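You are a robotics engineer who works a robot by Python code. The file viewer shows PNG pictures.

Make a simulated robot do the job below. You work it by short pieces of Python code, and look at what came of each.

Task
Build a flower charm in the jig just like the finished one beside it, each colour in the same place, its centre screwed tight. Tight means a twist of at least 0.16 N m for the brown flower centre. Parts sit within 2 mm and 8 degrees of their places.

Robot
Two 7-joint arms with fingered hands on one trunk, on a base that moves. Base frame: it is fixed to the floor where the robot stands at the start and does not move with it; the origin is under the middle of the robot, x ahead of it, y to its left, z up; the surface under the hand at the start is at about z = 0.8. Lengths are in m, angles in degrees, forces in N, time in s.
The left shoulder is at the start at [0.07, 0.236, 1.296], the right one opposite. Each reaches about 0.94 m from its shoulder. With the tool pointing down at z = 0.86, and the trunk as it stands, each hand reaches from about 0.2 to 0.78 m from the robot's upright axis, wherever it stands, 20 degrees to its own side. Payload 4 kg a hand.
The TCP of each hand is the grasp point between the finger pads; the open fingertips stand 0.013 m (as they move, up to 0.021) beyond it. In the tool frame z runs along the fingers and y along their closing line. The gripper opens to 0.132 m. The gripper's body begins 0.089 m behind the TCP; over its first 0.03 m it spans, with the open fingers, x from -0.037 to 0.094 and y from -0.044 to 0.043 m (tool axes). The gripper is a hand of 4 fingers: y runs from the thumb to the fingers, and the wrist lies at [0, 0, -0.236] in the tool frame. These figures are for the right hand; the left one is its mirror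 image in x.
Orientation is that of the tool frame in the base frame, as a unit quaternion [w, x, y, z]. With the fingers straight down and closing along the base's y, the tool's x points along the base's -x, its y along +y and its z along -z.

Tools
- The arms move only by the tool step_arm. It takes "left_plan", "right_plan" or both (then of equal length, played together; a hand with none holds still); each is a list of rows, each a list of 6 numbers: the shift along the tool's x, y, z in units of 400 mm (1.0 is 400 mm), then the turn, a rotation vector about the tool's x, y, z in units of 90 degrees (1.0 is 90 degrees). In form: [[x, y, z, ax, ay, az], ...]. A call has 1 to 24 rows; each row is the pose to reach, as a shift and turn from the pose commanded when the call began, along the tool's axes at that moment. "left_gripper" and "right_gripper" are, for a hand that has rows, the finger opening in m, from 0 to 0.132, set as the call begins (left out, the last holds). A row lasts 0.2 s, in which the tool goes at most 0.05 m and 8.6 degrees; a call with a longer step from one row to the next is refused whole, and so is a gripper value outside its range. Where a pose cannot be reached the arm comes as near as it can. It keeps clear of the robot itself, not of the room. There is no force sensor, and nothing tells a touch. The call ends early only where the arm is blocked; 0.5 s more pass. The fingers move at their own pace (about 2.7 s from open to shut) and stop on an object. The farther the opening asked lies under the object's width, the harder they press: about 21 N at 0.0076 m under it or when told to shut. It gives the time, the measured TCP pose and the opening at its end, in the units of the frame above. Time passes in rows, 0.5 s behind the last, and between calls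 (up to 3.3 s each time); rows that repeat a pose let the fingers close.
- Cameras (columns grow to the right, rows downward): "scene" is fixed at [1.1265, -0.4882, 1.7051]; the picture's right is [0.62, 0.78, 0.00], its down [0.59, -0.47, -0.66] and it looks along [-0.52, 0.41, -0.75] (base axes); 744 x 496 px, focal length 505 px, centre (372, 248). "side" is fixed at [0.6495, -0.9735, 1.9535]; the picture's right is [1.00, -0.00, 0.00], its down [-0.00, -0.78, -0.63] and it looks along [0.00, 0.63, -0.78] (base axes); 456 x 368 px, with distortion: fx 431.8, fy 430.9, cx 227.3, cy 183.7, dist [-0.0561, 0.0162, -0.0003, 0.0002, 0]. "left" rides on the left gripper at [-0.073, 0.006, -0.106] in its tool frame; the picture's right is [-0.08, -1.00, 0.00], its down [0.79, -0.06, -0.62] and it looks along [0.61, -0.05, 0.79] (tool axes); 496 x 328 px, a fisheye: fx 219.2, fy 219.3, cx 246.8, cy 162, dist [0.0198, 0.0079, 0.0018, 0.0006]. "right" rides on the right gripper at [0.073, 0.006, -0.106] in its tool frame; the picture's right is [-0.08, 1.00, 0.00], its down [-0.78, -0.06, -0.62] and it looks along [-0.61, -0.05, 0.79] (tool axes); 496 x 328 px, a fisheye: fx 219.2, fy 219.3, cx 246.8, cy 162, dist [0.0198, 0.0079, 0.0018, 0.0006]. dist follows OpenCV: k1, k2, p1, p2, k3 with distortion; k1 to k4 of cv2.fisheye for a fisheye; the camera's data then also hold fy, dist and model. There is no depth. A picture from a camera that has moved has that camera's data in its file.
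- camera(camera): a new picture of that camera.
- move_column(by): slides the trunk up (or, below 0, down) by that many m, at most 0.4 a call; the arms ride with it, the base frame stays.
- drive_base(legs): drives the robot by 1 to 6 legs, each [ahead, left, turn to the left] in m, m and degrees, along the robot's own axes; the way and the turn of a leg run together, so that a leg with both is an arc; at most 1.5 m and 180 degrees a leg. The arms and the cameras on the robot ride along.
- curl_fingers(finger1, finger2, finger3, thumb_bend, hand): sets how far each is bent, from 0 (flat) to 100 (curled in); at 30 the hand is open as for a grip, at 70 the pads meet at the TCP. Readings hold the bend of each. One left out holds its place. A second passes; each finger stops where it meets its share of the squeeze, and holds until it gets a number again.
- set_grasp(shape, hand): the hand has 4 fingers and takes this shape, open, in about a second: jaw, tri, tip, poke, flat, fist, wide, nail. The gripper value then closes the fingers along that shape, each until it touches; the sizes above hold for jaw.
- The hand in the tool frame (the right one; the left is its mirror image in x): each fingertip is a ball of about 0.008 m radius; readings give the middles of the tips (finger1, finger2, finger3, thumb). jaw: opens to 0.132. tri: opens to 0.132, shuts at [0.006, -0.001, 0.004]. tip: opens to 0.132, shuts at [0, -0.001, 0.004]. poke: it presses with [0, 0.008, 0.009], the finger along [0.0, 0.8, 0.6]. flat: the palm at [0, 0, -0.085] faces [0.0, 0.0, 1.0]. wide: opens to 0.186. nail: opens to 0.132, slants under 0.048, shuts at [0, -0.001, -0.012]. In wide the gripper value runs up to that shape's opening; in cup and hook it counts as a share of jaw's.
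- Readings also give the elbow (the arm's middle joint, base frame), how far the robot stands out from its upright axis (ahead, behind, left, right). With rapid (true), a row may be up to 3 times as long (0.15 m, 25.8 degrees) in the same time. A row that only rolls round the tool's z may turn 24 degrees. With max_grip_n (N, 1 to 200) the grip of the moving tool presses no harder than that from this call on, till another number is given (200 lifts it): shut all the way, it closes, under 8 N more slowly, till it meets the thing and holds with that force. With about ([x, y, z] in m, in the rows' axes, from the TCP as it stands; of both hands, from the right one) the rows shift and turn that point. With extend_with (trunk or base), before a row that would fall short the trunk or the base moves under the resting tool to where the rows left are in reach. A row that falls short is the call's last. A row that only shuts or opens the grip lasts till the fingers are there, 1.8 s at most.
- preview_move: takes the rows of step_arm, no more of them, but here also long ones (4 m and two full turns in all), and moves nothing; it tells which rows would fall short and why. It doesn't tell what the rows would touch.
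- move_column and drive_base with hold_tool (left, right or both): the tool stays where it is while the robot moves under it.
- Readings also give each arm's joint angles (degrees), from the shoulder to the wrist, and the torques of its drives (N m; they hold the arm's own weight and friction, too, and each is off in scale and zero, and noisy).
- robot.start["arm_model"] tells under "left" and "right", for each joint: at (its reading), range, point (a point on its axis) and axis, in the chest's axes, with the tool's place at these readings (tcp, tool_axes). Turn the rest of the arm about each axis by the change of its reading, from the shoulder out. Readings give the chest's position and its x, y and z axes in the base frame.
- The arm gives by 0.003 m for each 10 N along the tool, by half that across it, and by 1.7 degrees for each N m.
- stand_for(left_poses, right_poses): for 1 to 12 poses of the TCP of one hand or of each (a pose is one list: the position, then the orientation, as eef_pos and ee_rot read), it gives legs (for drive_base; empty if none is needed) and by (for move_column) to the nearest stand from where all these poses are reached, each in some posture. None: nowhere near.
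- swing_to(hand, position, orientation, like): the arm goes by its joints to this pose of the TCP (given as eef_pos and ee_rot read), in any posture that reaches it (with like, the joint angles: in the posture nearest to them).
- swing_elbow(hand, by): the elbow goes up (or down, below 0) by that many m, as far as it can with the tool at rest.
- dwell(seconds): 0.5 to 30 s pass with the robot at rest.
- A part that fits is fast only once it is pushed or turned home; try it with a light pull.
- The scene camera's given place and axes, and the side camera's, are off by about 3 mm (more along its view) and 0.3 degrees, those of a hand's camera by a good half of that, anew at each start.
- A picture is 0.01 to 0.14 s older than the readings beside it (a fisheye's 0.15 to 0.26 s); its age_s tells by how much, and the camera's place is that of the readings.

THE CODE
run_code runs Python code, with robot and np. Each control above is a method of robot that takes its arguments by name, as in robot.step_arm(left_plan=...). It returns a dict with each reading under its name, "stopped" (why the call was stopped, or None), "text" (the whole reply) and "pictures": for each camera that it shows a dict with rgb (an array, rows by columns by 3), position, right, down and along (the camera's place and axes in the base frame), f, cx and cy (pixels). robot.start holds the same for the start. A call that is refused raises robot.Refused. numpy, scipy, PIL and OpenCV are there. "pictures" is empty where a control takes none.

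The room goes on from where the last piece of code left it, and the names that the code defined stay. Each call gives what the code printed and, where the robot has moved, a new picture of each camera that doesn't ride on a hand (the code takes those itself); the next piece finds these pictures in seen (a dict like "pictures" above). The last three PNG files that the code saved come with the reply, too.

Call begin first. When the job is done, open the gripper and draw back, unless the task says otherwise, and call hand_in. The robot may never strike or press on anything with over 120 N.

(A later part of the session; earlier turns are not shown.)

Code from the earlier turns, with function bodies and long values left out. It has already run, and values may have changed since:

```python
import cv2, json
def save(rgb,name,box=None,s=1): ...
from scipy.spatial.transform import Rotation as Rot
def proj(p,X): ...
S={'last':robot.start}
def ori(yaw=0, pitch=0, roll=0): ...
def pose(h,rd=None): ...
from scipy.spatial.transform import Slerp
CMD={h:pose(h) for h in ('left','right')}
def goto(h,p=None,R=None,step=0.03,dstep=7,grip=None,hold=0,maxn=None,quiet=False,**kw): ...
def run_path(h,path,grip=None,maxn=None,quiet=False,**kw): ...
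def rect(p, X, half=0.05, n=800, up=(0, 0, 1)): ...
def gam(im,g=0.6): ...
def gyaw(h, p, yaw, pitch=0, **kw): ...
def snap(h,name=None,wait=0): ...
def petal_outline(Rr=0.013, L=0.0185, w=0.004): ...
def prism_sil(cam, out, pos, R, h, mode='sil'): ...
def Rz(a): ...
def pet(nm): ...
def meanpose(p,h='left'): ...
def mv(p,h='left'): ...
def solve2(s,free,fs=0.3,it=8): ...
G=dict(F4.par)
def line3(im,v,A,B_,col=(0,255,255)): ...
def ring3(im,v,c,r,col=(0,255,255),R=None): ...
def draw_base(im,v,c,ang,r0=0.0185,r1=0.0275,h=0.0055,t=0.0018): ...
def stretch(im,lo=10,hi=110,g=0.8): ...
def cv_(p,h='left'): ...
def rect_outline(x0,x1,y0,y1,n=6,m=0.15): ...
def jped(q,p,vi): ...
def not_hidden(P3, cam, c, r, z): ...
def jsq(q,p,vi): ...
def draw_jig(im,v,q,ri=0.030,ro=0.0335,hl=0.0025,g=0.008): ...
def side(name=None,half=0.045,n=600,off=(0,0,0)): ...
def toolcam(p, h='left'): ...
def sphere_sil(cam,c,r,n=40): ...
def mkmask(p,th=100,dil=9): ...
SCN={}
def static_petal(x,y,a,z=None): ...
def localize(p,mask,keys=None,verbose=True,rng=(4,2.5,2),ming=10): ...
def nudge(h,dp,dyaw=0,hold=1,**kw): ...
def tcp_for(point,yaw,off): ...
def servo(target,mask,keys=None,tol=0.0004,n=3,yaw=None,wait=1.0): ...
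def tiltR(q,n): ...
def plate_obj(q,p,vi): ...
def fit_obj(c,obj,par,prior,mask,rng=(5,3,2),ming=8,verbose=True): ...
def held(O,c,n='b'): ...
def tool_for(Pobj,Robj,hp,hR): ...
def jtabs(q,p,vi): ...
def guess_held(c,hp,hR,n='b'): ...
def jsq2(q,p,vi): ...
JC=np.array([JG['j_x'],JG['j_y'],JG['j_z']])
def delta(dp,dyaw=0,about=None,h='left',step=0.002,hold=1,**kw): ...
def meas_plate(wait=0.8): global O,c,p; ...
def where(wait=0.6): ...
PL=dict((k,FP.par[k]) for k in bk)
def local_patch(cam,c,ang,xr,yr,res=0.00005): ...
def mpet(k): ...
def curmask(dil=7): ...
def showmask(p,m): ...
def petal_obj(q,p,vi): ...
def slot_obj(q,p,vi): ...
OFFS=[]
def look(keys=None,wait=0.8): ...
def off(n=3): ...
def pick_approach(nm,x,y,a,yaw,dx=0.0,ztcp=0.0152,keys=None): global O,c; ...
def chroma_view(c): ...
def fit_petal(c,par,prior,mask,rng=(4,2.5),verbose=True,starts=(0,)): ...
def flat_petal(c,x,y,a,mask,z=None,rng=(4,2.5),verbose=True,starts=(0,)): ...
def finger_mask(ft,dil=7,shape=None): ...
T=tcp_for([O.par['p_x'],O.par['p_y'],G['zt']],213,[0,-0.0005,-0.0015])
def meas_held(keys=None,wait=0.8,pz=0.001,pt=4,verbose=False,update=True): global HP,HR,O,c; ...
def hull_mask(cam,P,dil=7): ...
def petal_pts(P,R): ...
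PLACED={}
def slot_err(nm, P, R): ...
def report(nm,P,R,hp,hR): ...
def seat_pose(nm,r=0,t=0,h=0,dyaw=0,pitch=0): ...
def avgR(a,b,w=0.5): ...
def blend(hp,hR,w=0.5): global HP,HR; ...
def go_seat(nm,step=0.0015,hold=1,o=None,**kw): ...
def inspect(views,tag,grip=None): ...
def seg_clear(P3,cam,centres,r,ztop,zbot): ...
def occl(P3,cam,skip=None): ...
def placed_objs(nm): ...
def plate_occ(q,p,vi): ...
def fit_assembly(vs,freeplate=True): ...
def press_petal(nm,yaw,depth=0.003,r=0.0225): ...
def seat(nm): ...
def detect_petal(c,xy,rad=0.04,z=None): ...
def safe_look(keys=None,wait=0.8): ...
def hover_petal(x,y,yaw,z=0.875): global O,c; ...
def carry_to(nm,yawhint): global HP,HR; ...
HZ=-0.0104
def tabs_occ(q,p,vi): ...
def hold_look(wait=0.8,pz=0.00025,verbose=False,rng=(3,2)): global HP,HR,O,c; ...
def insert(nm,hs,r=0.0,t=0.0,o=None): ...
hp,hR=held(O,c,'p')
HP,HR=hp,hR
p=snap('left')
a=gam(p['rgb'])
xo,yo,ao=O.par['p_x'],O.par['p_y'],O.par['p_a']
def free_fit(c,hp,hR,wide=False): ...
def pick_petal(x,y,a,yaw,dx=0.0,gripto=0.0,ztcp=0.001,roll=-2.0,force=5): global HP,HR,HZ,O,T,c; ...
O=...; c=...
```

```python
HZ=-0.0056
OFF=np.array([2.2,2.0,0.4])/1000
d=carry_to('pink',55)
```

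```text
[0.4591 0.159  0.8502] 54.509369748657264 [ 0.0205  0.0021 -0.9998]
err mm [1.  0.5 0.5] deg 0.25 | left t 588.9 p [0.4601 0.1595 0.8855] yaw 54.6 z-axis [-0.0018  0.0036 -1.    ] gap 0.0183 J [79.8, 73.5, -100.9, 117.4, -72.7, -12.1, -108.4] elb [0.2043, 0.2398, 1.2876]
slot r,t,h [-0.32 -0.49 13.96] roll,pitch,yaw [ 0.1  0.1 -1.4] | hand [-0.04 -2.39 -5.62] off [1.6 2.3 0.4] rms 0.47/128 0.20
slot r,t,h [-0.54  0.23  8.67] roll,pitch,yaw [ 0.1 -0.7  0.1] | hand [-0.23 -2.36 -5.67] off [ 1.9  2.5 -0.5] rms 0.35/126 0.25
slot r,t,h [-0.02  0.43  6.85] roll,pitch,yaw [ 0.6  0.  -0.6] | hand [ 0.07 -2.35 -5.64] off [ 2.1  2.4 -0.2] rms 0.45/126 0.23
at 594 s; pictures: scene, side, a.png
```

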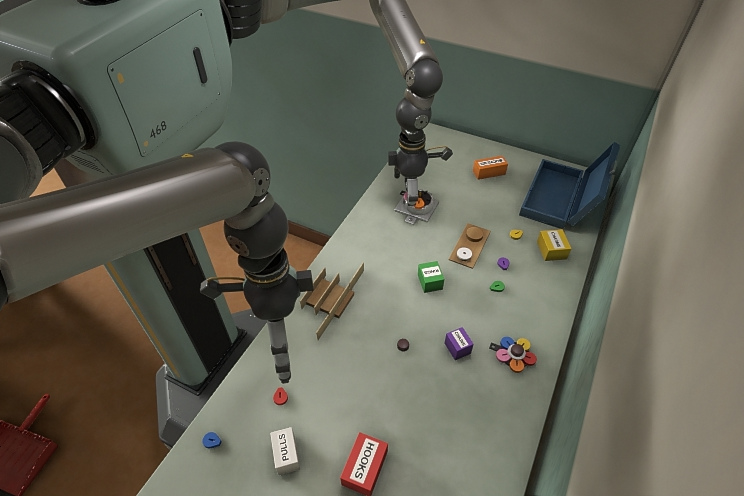

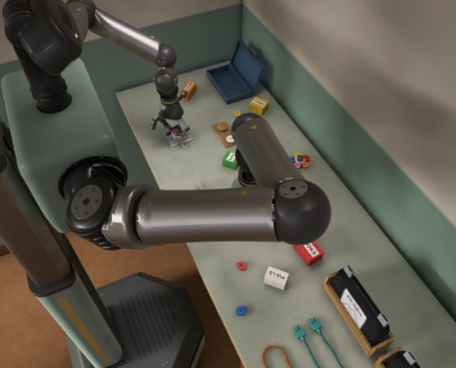

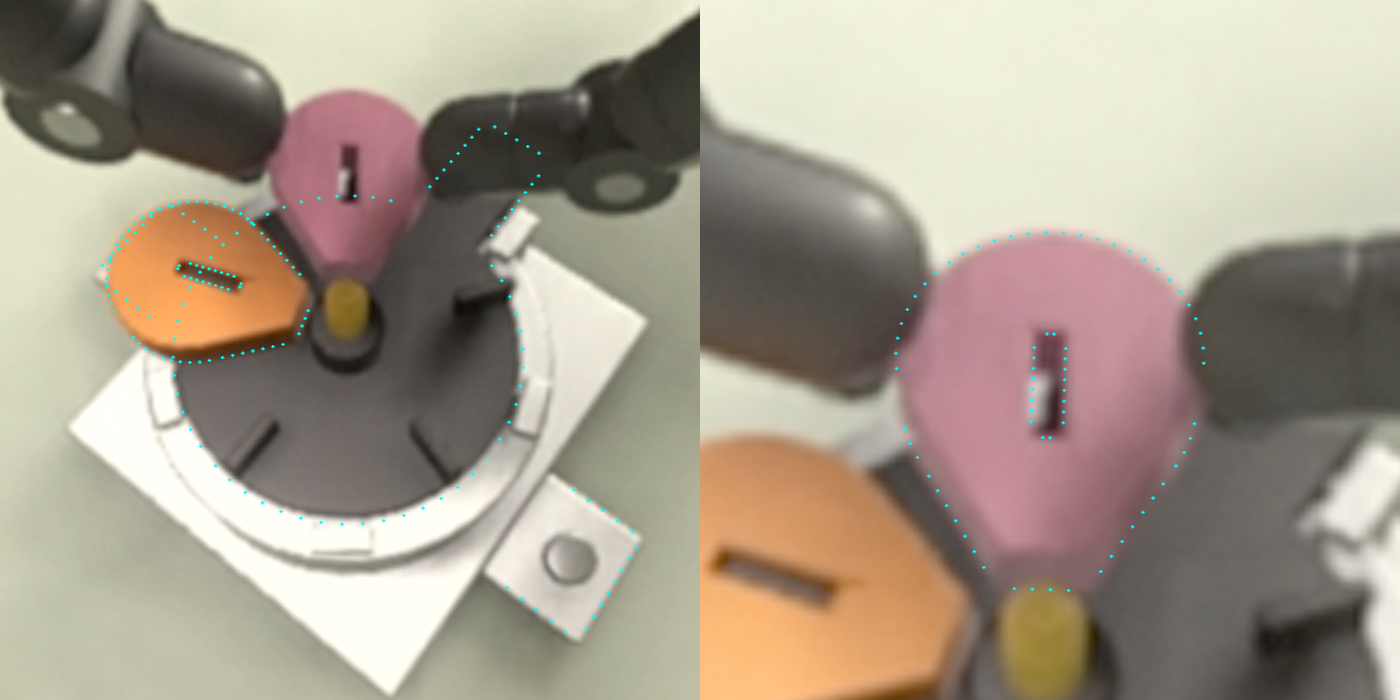

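```python
ok,o_=insert('pink',(0.0066,0.0056,0.0045,0.0032),t=-0.0004)
```

```text
slot r,t,h [-0.83 -0.35  7.31] roll,pitch,yaw [1.3 0.1 0.4] | hand [ 0.02 -2.39 -5.71] off [2.2 3.2 0.5] rms 0.54/127 0.26
   h 6.6 [-0.1  0.5  0.1  0.1 -0.  -0.   0. ]
slot r,t,h [-0.5   0.16  6.07] roll,pitch,yaw [ 0.9  0.2 -1.1] | hand [ 0.16 -2.33 -5.63] off [2.6 2.7 0.4] rms 0.52/122 0.22
   h 5.6 [ 0.3  0.1  0.5  0.2 -0.   0.  -0. ]
slot r,t,h [-0.6   0.06  4.93] roll,pitch,yaw [ 1.  -0.1 -0.6] | hand [ 0.02 -2.3  -5.67] off [2.5 2.8 0.3] rms 0.42/119 0.33
   h 4.5 [ 0.1  0.3  0.4 -0.1 -0.   0.   0. ]
slot r,t,h [-0.26 -0.    3.53] roll,pitch,yaw [ 1.5  0.  -0.2] | hand [ 0.01 -2.34 -5.7 ] off [2.2 2.5 0.2] rms 0.50/115 0.23
   h 3.2 [ 0.2  0.5  0.5  0.2 -0.  -0.  -0. ]
at 600 s; pictures: scene, side, a.png
```

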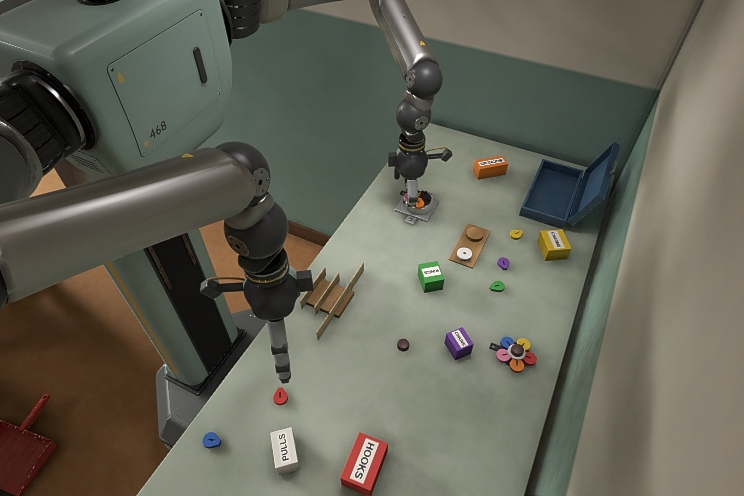

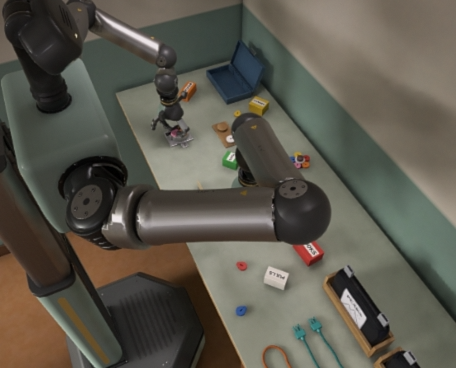

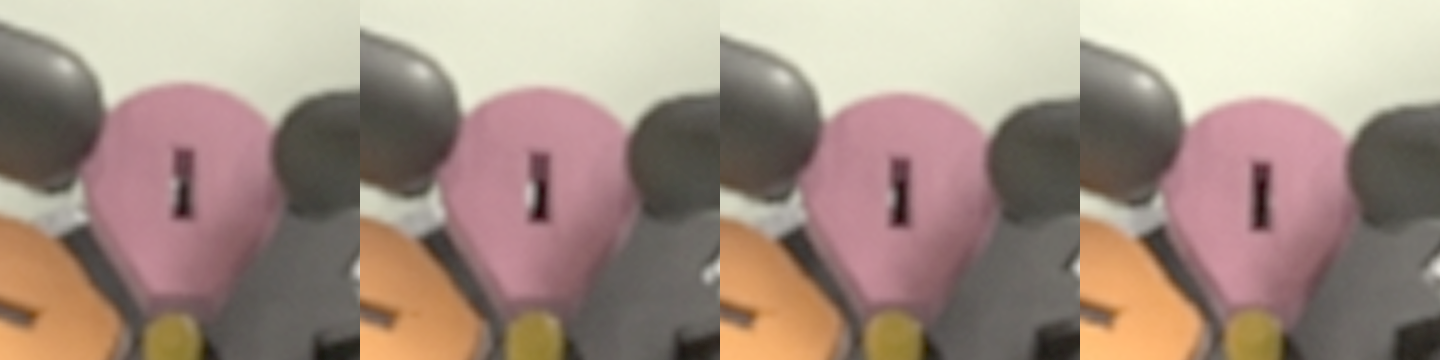

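```python
ok,o_=insert('pink',(0.0018,0.0006,-0.0002),t=-0.0004,o=o_)
def release(open_=0.030):
    rd=goto('left',grip=open_,hold=8,quiet=True); print('gap',rd['left_finger_gap'])
    delta([0,0,0.010],step=0.002); delta([0,0,0.03],step=0.008)
if ok:
    release(); PLACED['pink']=seat('pink')
    vs=inspect([(55,0,0.885,0.03),(150,30,0.885,-0.015),(260,25,0.885,-0.01)],'p_',grip=0.047)
    A=fit_assembly(vs)
    save(np.hstack([gam(rect(cv_(p),JC+[0,0,0.008],0.048,600)['rgb'],0.7) for p in vs]),'b.png')
```

```text
slot r,t,h [-0.94 -0.24  1.7 ] roll,pitch,yaw [ 1.4 -0.3  0.4] | hand [-0.17 -2.36 -5.68] off [ 2.3  3.1 -0.2] rms 0.57/112 0.17
   h 1.8 [ 0.1 -0.3 -0.3  0.2 -0.   0.   0. ]
slot r,t,h [-0.82 -0.04  1.16] roll,pitch,yaw [1.2 0.5 0.7] | hand [-0.16 -2.47 -5.69] off [2.3 2.9 0.4] rms 0.57/110 0.14
   h 0.6 [-0.7  0.3 -0.8 -0.2 -0.   0.  -0. ]
slot r,t,h [-0.7   0.13  0.83] roll,pitch,yaw [ 1.1 -0.1  0.7] | hand [-0.17 -2.44 -5.7 ] off [2.5 2.7 0.9] rms 0.50/109 0.17
   h -0.2 [-0.9 -0.5 -0.6 -0.1  0.2  0.1  0. ]
gap 0.03
rms 0.25 plate [-0.03 -0.74 -0.59]
orange r,t,h [0.48 0.27 0.24] roll,pitch,yaw [1.1 2.1 2.1]
pink r,t,h [0.24 0.19 0.09] roll,pitch,yaw [0.4 2.2 0.9]
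at 621 s; pictures: scene, side, a.png, b.png
```

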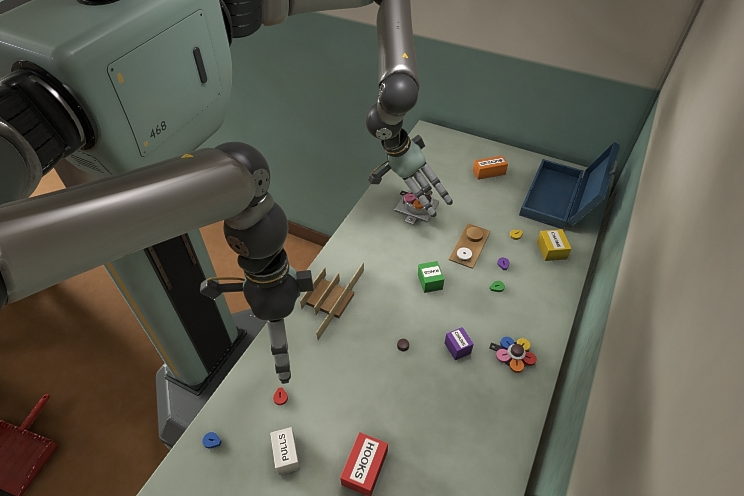

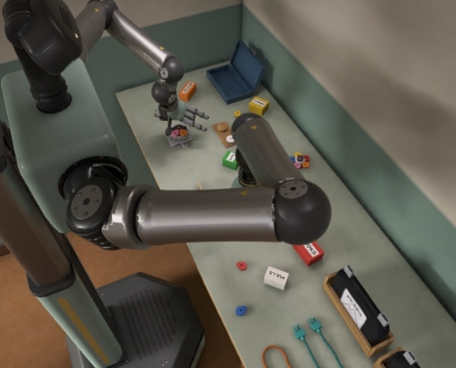

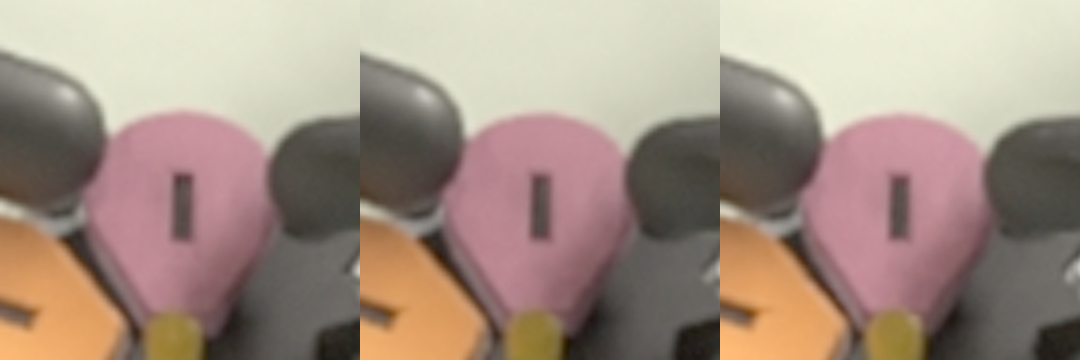

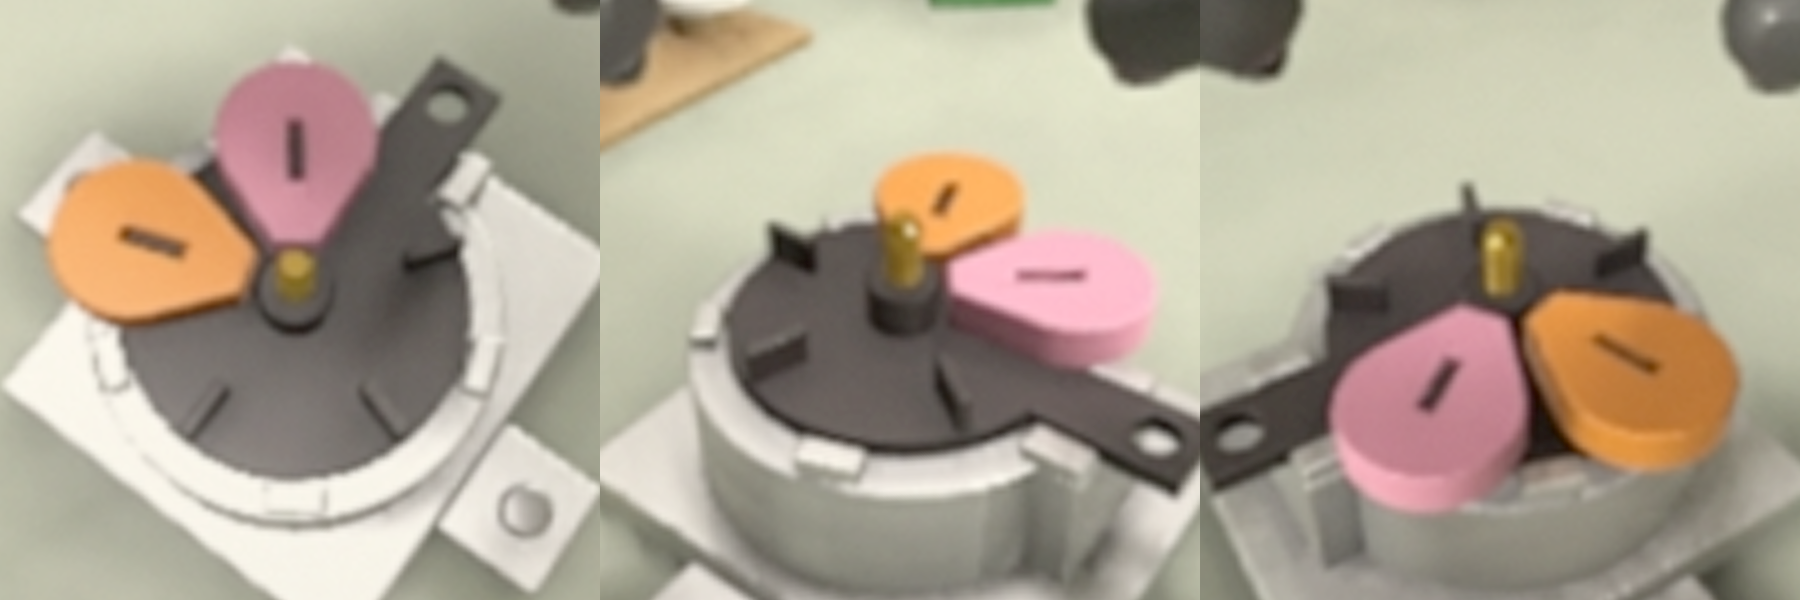

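```python
del SCN['yellow']
xo,yo,ao=hover_petal(G['yellow_x'],G['yellow_y'],76,z=0.885)
```

```text
detect iou 0.97 [  0.6915   0.2977 255.    ]
rms 0.175 n 68 | p_x=691.28(0.09) p_y=297.68(0.17) p_z=808.49(0.29) p_a=256.66(1.30) sw=1.26(0.09) sl=5.35(0.17)
left t 631.9 p [0.6935 0.2993 0.8845] yaw 76.0 z-axis [-0.0003 -0.0028 -1.    ] gap 0.0355 J [91.9, 29.5, -128.6, 45.3, -62.2, 26.7, -107.1] elb [0.4501, 0.1586, 1.2957]
at 632 s; pictures: scene, side, a.png, b.png
```

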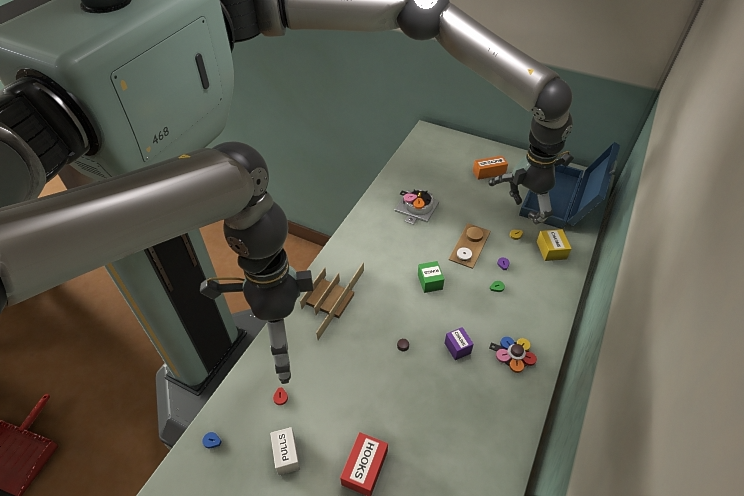

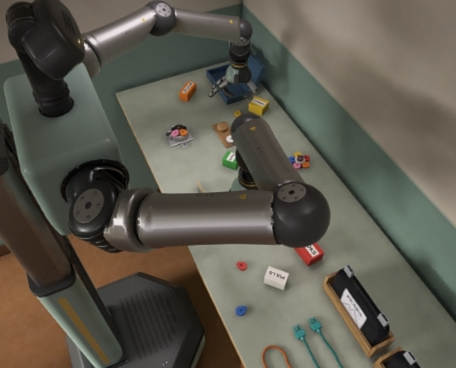

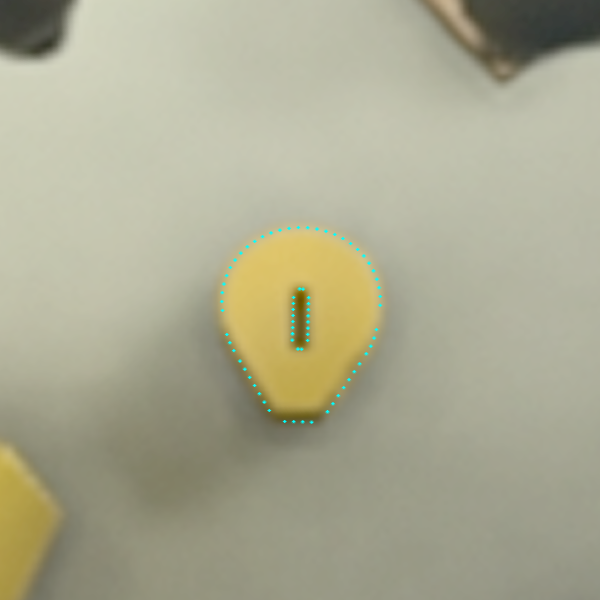

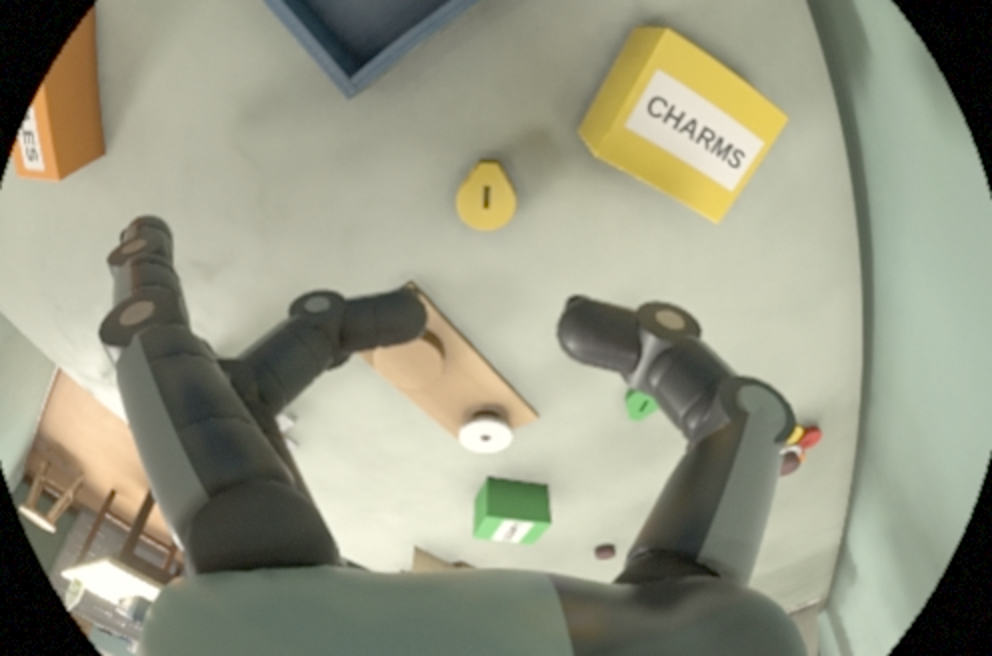

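```python
pick_petal(xo,yo,ao,ao-181,dx=0.0)
```

```text
tool-T [-0.5   0.86 21.68] a 254.7 rms 0.22
tool-T [ 0.36 -1.33  9.61] a 255.4 rms 0.16
tool-T [-0.16 -1.07  2.13] a 255.9 rms 0.16
down [-0.2  -0.64  0.32]
in tool mm [-0.84 -0.59 -5.78] yaw rel 179.34 tilt in tool [-0.1   2.11]
0.0191 [[-0.0224, 0.0853, 0.0], [-0.001, 0.0164, -0.0111], [0.023, 0.0847, -0.0006], [0.0007, -0.0213, -0.0117]]
closed [-1.18 -1.19  1.29]
in tool mm [-1.43 -1.87 -5.41] yaw rel -179.14 tilt in tool [-0.89  2.42]
rms 0.178 n 58 | p_x=692.57(0.08) p_y=298.13(0.26) p_z=814.18(0.48) p_a=256.78(0.59) p_rx=2.61(0.89) p_ry=-2.19(0.86) sw=1.38(0.06) sl=5.41(0.18)
in tool mm [-2.15 -1.77 -6.81] yaw rel -178.79 tilt in tool [2.93 3.5 ]
0.0191 [[-0.0238, 0.0828, 0.0014], [-0.001, 0.0164, -0.0111], [0.0231, 0.0828, 0.0023], [0.0007, -0.0213, -0.0117]]
at 646 s; pictures: scene, side, a.png
```

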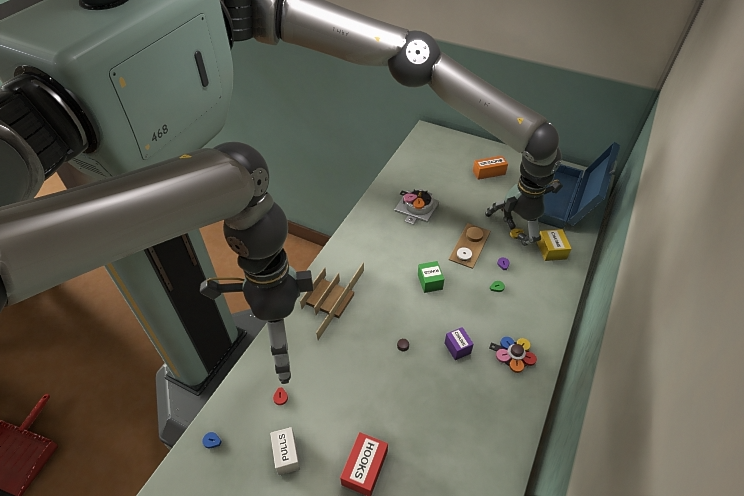

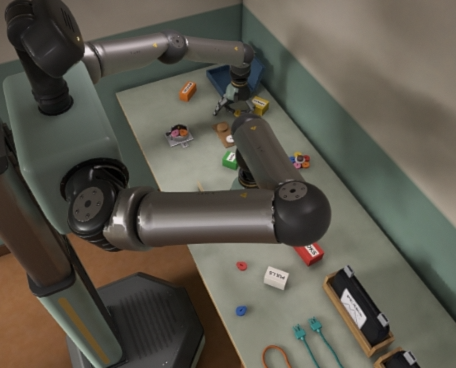

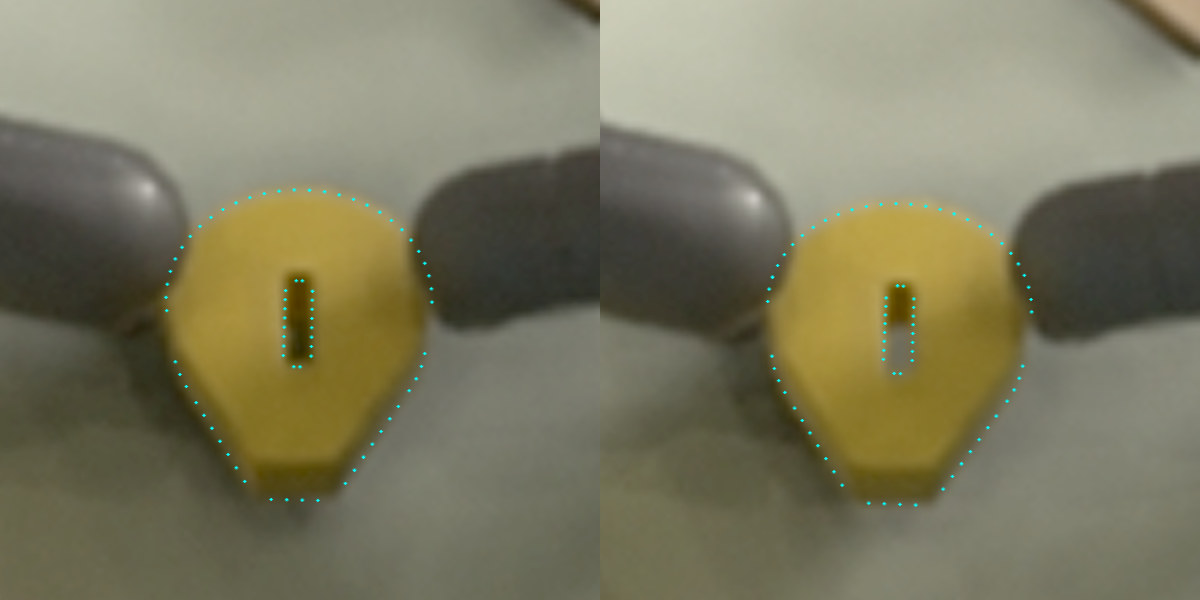

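```python
c=safe_look(wait=5); O=free_fit(c,HP,HR); hp,hR=held(O,c,'p')
assert np.linalg.norm(hp-HP)<0.001
HZ=-0.0058
d=carry_to('yellow',277)
```

```text
in tool mm [-2.09 -2.21 -6.18] yaw rel -178.28 tilt in tool [4.83 1.9 ]
[0.4727 0.2093 0.8504] 275.08133552853127 [ 0.0329  0.0741 -0.9967]
err mm [3.  2.2 0.3] deg 0.35 | left t 663.1 p [0.4757 0.2115 0.8853] yaw -85.1 z-axis [-0.0057 -0.0002 -1.    ] gap 0.0177 J [75.7, 73.1, -92.8, 107.3, -75.6, -8.9, 103.0] elb [0.2063, 0.2387, 1.2763]
slot r,t,h [-1.52 -0.68 14.64] roll,pitch,yaw [-2.   1.  -0.2] | hand [-2.59 -2.19 -5.84] off [2.7 1.4 1. ] rms 0.33/193 0.16
slot r,t,h [-0.14 -0.13  8.73] roll,pitch,yaw [-1.   1.1 -0.1] | hand [-2.51 -2.22 -5.82] off [2.7 1.5 0.1] rms 0.28/188 0.17
slot r,t,h [-0.78 -0.46  7.15] roll,pitch,yaw [-0.4  3.  -0.2] | hand [-2.47 -2.2  -5.75] off [3.1 1.1 0.6] rms 0.32/189 0.19
at 668 s; pictures: scene, side, a.png
```

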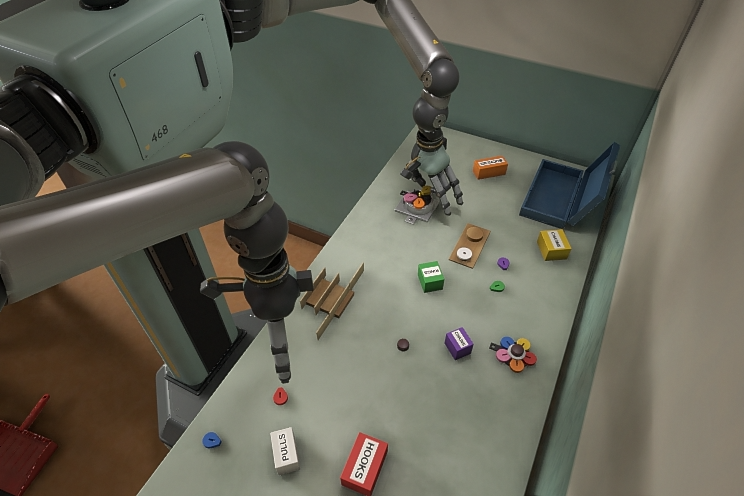

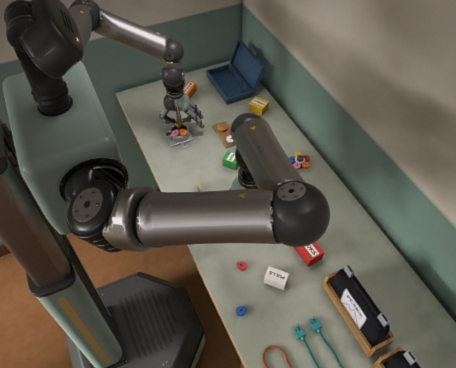

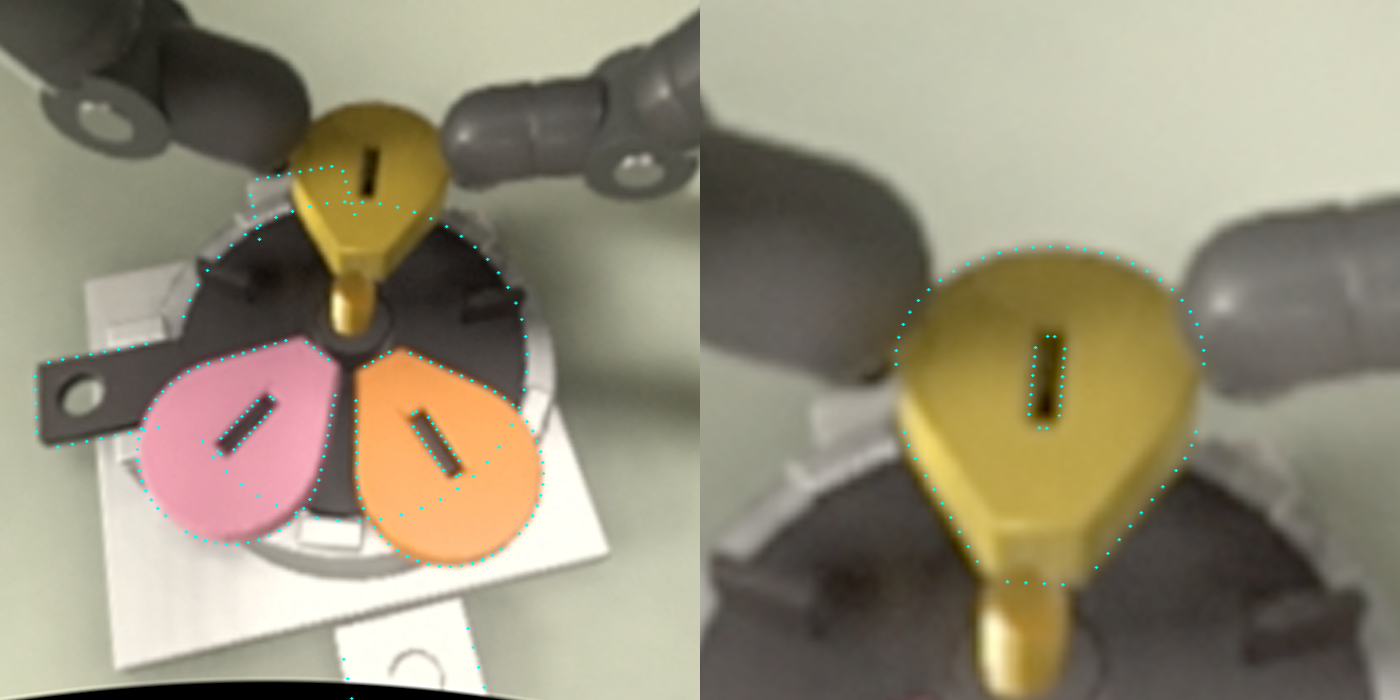

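```python
for i in range(2):
    P,R,hp,hR=hold_look(wait=1.5); report('yellow',P,R,hp,hR)
    O=free_fit(c,HP,HR,True); hp,hR=held(O,c,'p'); P=np.array([O.par['p_'+k] for k in 'xyz']); report('yellow',P,tiltR(O.par,'p'),hp,hR); print(S['last']['left_finger_gap'])
dv=c['position']-P; print('view angle from vertical',np.degrees(np.arctan2(np.hypot(dv[0],dv[1]),dv[2])))
v=rect(c,P,0.022,700); im=gam(v['rgb']).copy(); im2=im.copy()
o=prism_sil(c['position'],petal_outline(G['pR'],G['pL'],G['pw']),P,tiltR(O.par,'p'),G['ph'],'top')
for u in proj(v,o[0]): cv2.circle(im,(int(u[0]),int(u[1])),1,(255,0,0),-1)
draw_base(im,v,[PL['b_x'],PL['b_y'],PL['b_z']],PL['b_a'],0.0185,0.028,0.0066,0.0016)
save(np.hstack([O.draw(0,P,0.022,700),im]),'a.png')
```

```text
slot r,t,h [-0.83 -0.51  7.24] roll,pitch,yaw [-0.7  3.2 -0.2] | hand [-2.48 -2.21 -5.79] off [3.2 1.1 0.6] rms 0.31/189 0.17
in tool mm [-3.04 -2.14 -6.96] yaw rel -178.51 tilt in tool [10.4  -0.63]
slot r,t,h [-1.75 -0.58  8.52] roll,pitch,yaw [-0.8  5.4 -0.1] | hand [-3.04 -2.14 -6.96] off [3.2 1.1 0.6] rms 0.31/189 0.17
0.0177
slot r,t,h [-0.85 -0.55  7.25] roll,pitch,yaw [-0.7  3.3 -0.6] | hand [-2.48 -2.16 -5.8 ] off [3.2 1.1 0.6] rms 0.33/190 0.18
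in tool mm [-2.97 -2.08 -6.81] yaw rel -179.01 tilt in tool [10.13 -0.77]
slot r,t,h [-1.64 -0.63  8.35] roll,pitch,yaw [-1.   5.1 -0.6] | hand [-2.97 -2.08 -6.81] off [3.2 1.1 0.6] rms 0.33/190 0.13
0.0177
view angle from vertical 40.76997224964737
at 671 s; pictures: scene, side, a.png
```

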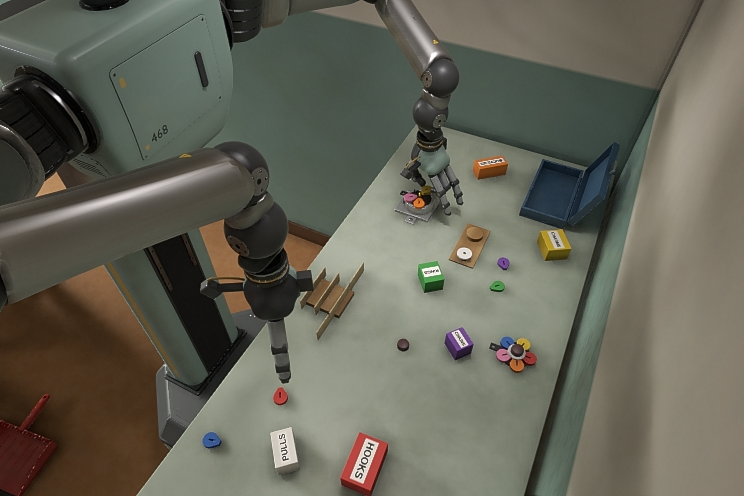

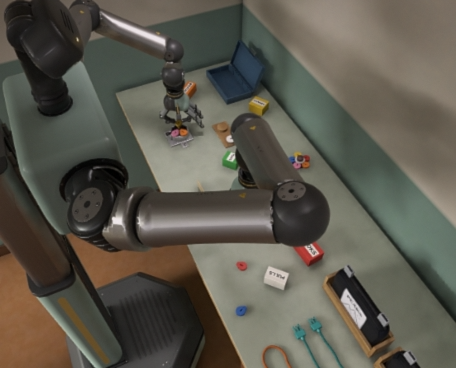

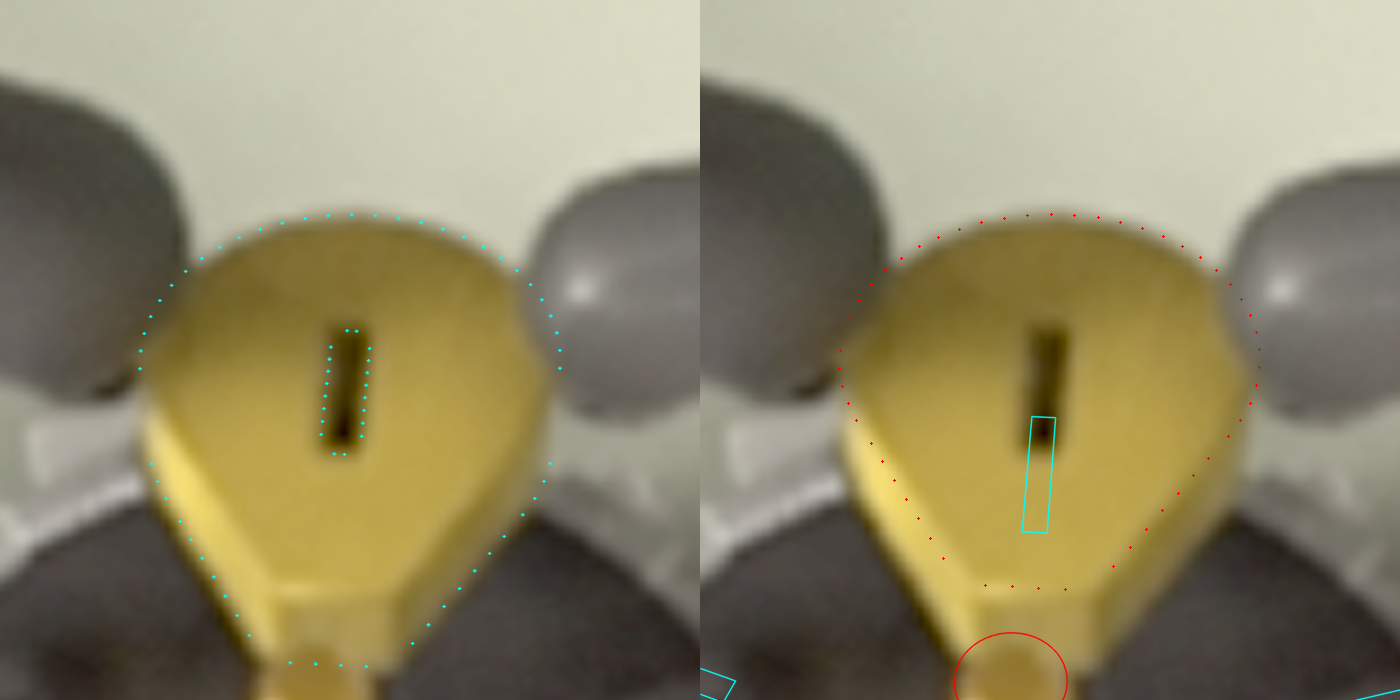

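```python
HZ=-0.0062
cam=toolcam(c)['position']; HP=cam+(hp-cam)*(HZ-cam[2])/(hp[2]-cam[2]); HR=hR
go_seat('yellow',h=0.0085,pitch=1); P,R,hp,hR=hold_look(); report('yellow',P,R,hp,hR); blend(hp,hR,0.5)
go_seat('yellow',h=0.007,pitch=1,o=off(2)); P,R,hp,hR=hold_look(); d,rv=report('yellow',P,R,hp,hR); blend(hp,hR,0.4)
ok,o_=insert('yellow',(0.0063,0.0053,0.0042,0.003),r=-0.0001)
```

```text
slot r,t,h [-0.86 -0.12  8.62] roll,pitch,yaw [-0.2  3.4  0.7] | hand [-2.8  -2.18 -6.21] off [3.2 0.9 0.5] rms 0.29/184 0.17
slot r,t,h [-1.    0.69  7.57] roll,pitch,yaw [0.5 4.9 0.9] | hand [-2.75 -2.13 -6.11] off [2.5 0.5 0.9] rms 0.40/184 0.20
slot r,t,h [-1.56  0.21  6.72] roll,pitch,yaw [ 0.   4.9 -0.5] | hand [-3.8  -2.07 -6.21] off [2.7 1.  1. ] rms 0.30/184 0.29
   h 6.3 [-0.  -0.6 -0.1  0.4  0.  -0.2  0. ]
blocked?
at 676 s; pictures: scene, side, a.png
```

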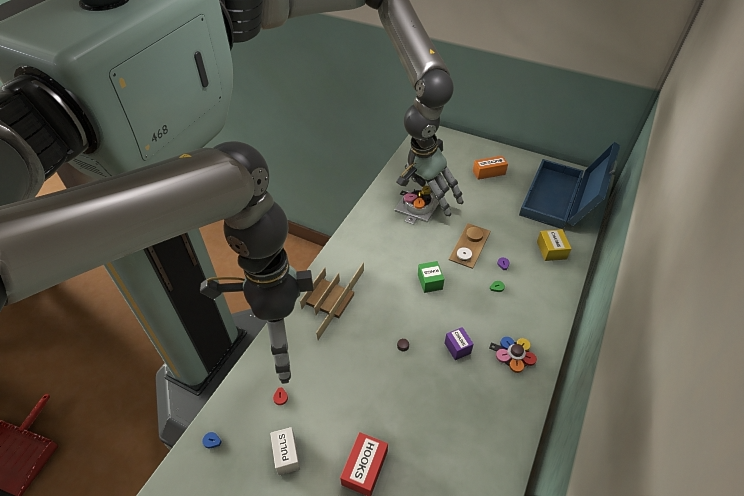

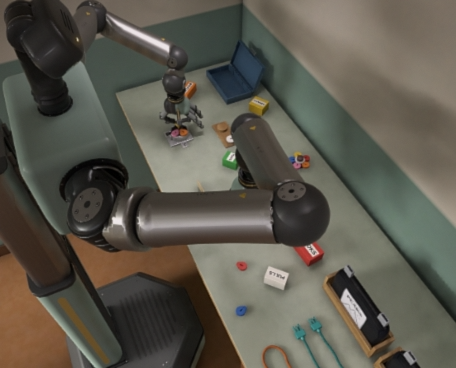

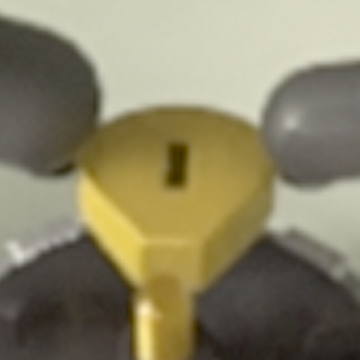

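```python
p=snap('left'); m=curmask(); c=localize(p,m|hull_mask(toolcam(p),petal_pts(HP,HR),15),None,False); c['mask']=m
best=None
for pit in (0,6,12,18,24):
    hR2=HR*Rot.from_euler('y',pit,degrees=True)
    for dx in (0,-0.001,-0.002):
        Oq=fit_petal(c,guess_held(c,HP+[dx,0,0],hR2,'p'),dict(p_z=0.002,p_rx=10,p_ry=10),m,rng=(4,2.5),verbose=False)
        if best is None or Oq.score>best.score: best=Oq
O=best; hp,hR=held(O,c,'p'); P=np.array([O.par['p_'+k] for k in 'xyz']); report('yellow',P,tiltR(O.par,'p'),hp,hR); print(S['last']['left_finger_gap'],O.score)
save(O.draw(0,P,0.028,700),'a.png')
```

```text
in tool mm [-3.02 -2.08 -6.62] yaw rel -177.52 tilt in tool [22.43 -1.39]
slot r,t,h [-1.47  0.1   7.69] roll,pitch,yaw [-0.1 10.1  0.6] | hand [-3.02 -2.08 -6.62] off [2.7 1.  1. ] rms 0.33/182 0.13
0.0175 44.60400228844931
at 676 s; pictures: a.png
```

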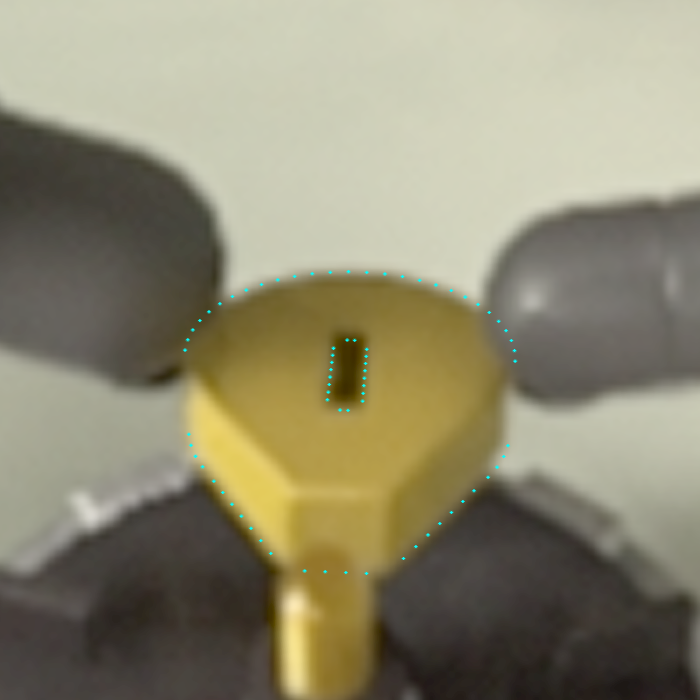

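```python
p0,R0=CMD['left']; R1=ori(275,0,-4); tgt=np.array([0.462,0.275,G['zt']+0.006])-OFF
sl=Slerp([0,1],Rot.concatenate([R0,R1]))
mid=np.r_[tgt[:2],p0[2]+0.004]
path=[(p0+[0,0,0.004],R0)]+[(p0+[0,0,0.004]+(mid-p0-[0,0,0.004])*s,sl(s*0.6)) for s in (0.3,0.7,1.0)]+[(mid+(tgt-mid)*s,sl(min(1,0.6+s*0.6))) for s in (0.3,0.6,0.8,0.93,1.0)]
run_path('left',path,maxn=2.5); S['yaw_left']=275
p=snap('left'); a=gam(p['rgb'])
rd=goto('left',grip=0.038,hold=8,quiet=True)
gyaw('left',CMD['left'][0]+[0,0,0.03],275,step=0.005,quiet=True)
c=safe_look(); save(np.vstack([a,gam(c['rgb'])]),'b.png',None,2)
xo,yo,ao=detect_petal(c,(0.462,0.272)); O=flat_petal(c,xo,yo,ao,c['mask'],starts=(-6,0,6)); xo,yo,ao=O.par['p_x'],O.par['p_y'],O.par['p_a']
save(O.draw(0,(xo,yo,0.808),0.04,600),'a.png')
```

```text
err mm [ 1.3  1.3 -1.4] deg 0.08 | left t 678.0 p [0.4611 0.2743 0.8058] yaw -85.0 z-axis [ 0.069   0.0073 -0.9976] gap 0.0187 J [68.4, 74.0, -97.9, 93.5, -57.5, -7.5, 87.4] elb [0.1944, 0.2379, 1.2573]
detect iou 0.95 [ 0.4618  0.2742 99.    ]
rms 0.137 n 66 | p_x=461.65(0.07) p_y=273.12(0.16) p_z=808.76(0.26) p_a=101.05(0.82) sw=1.36(0.07) sl=5.30(0.17)
at 684 s; pictures: scene, side, b.png, a.png
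```

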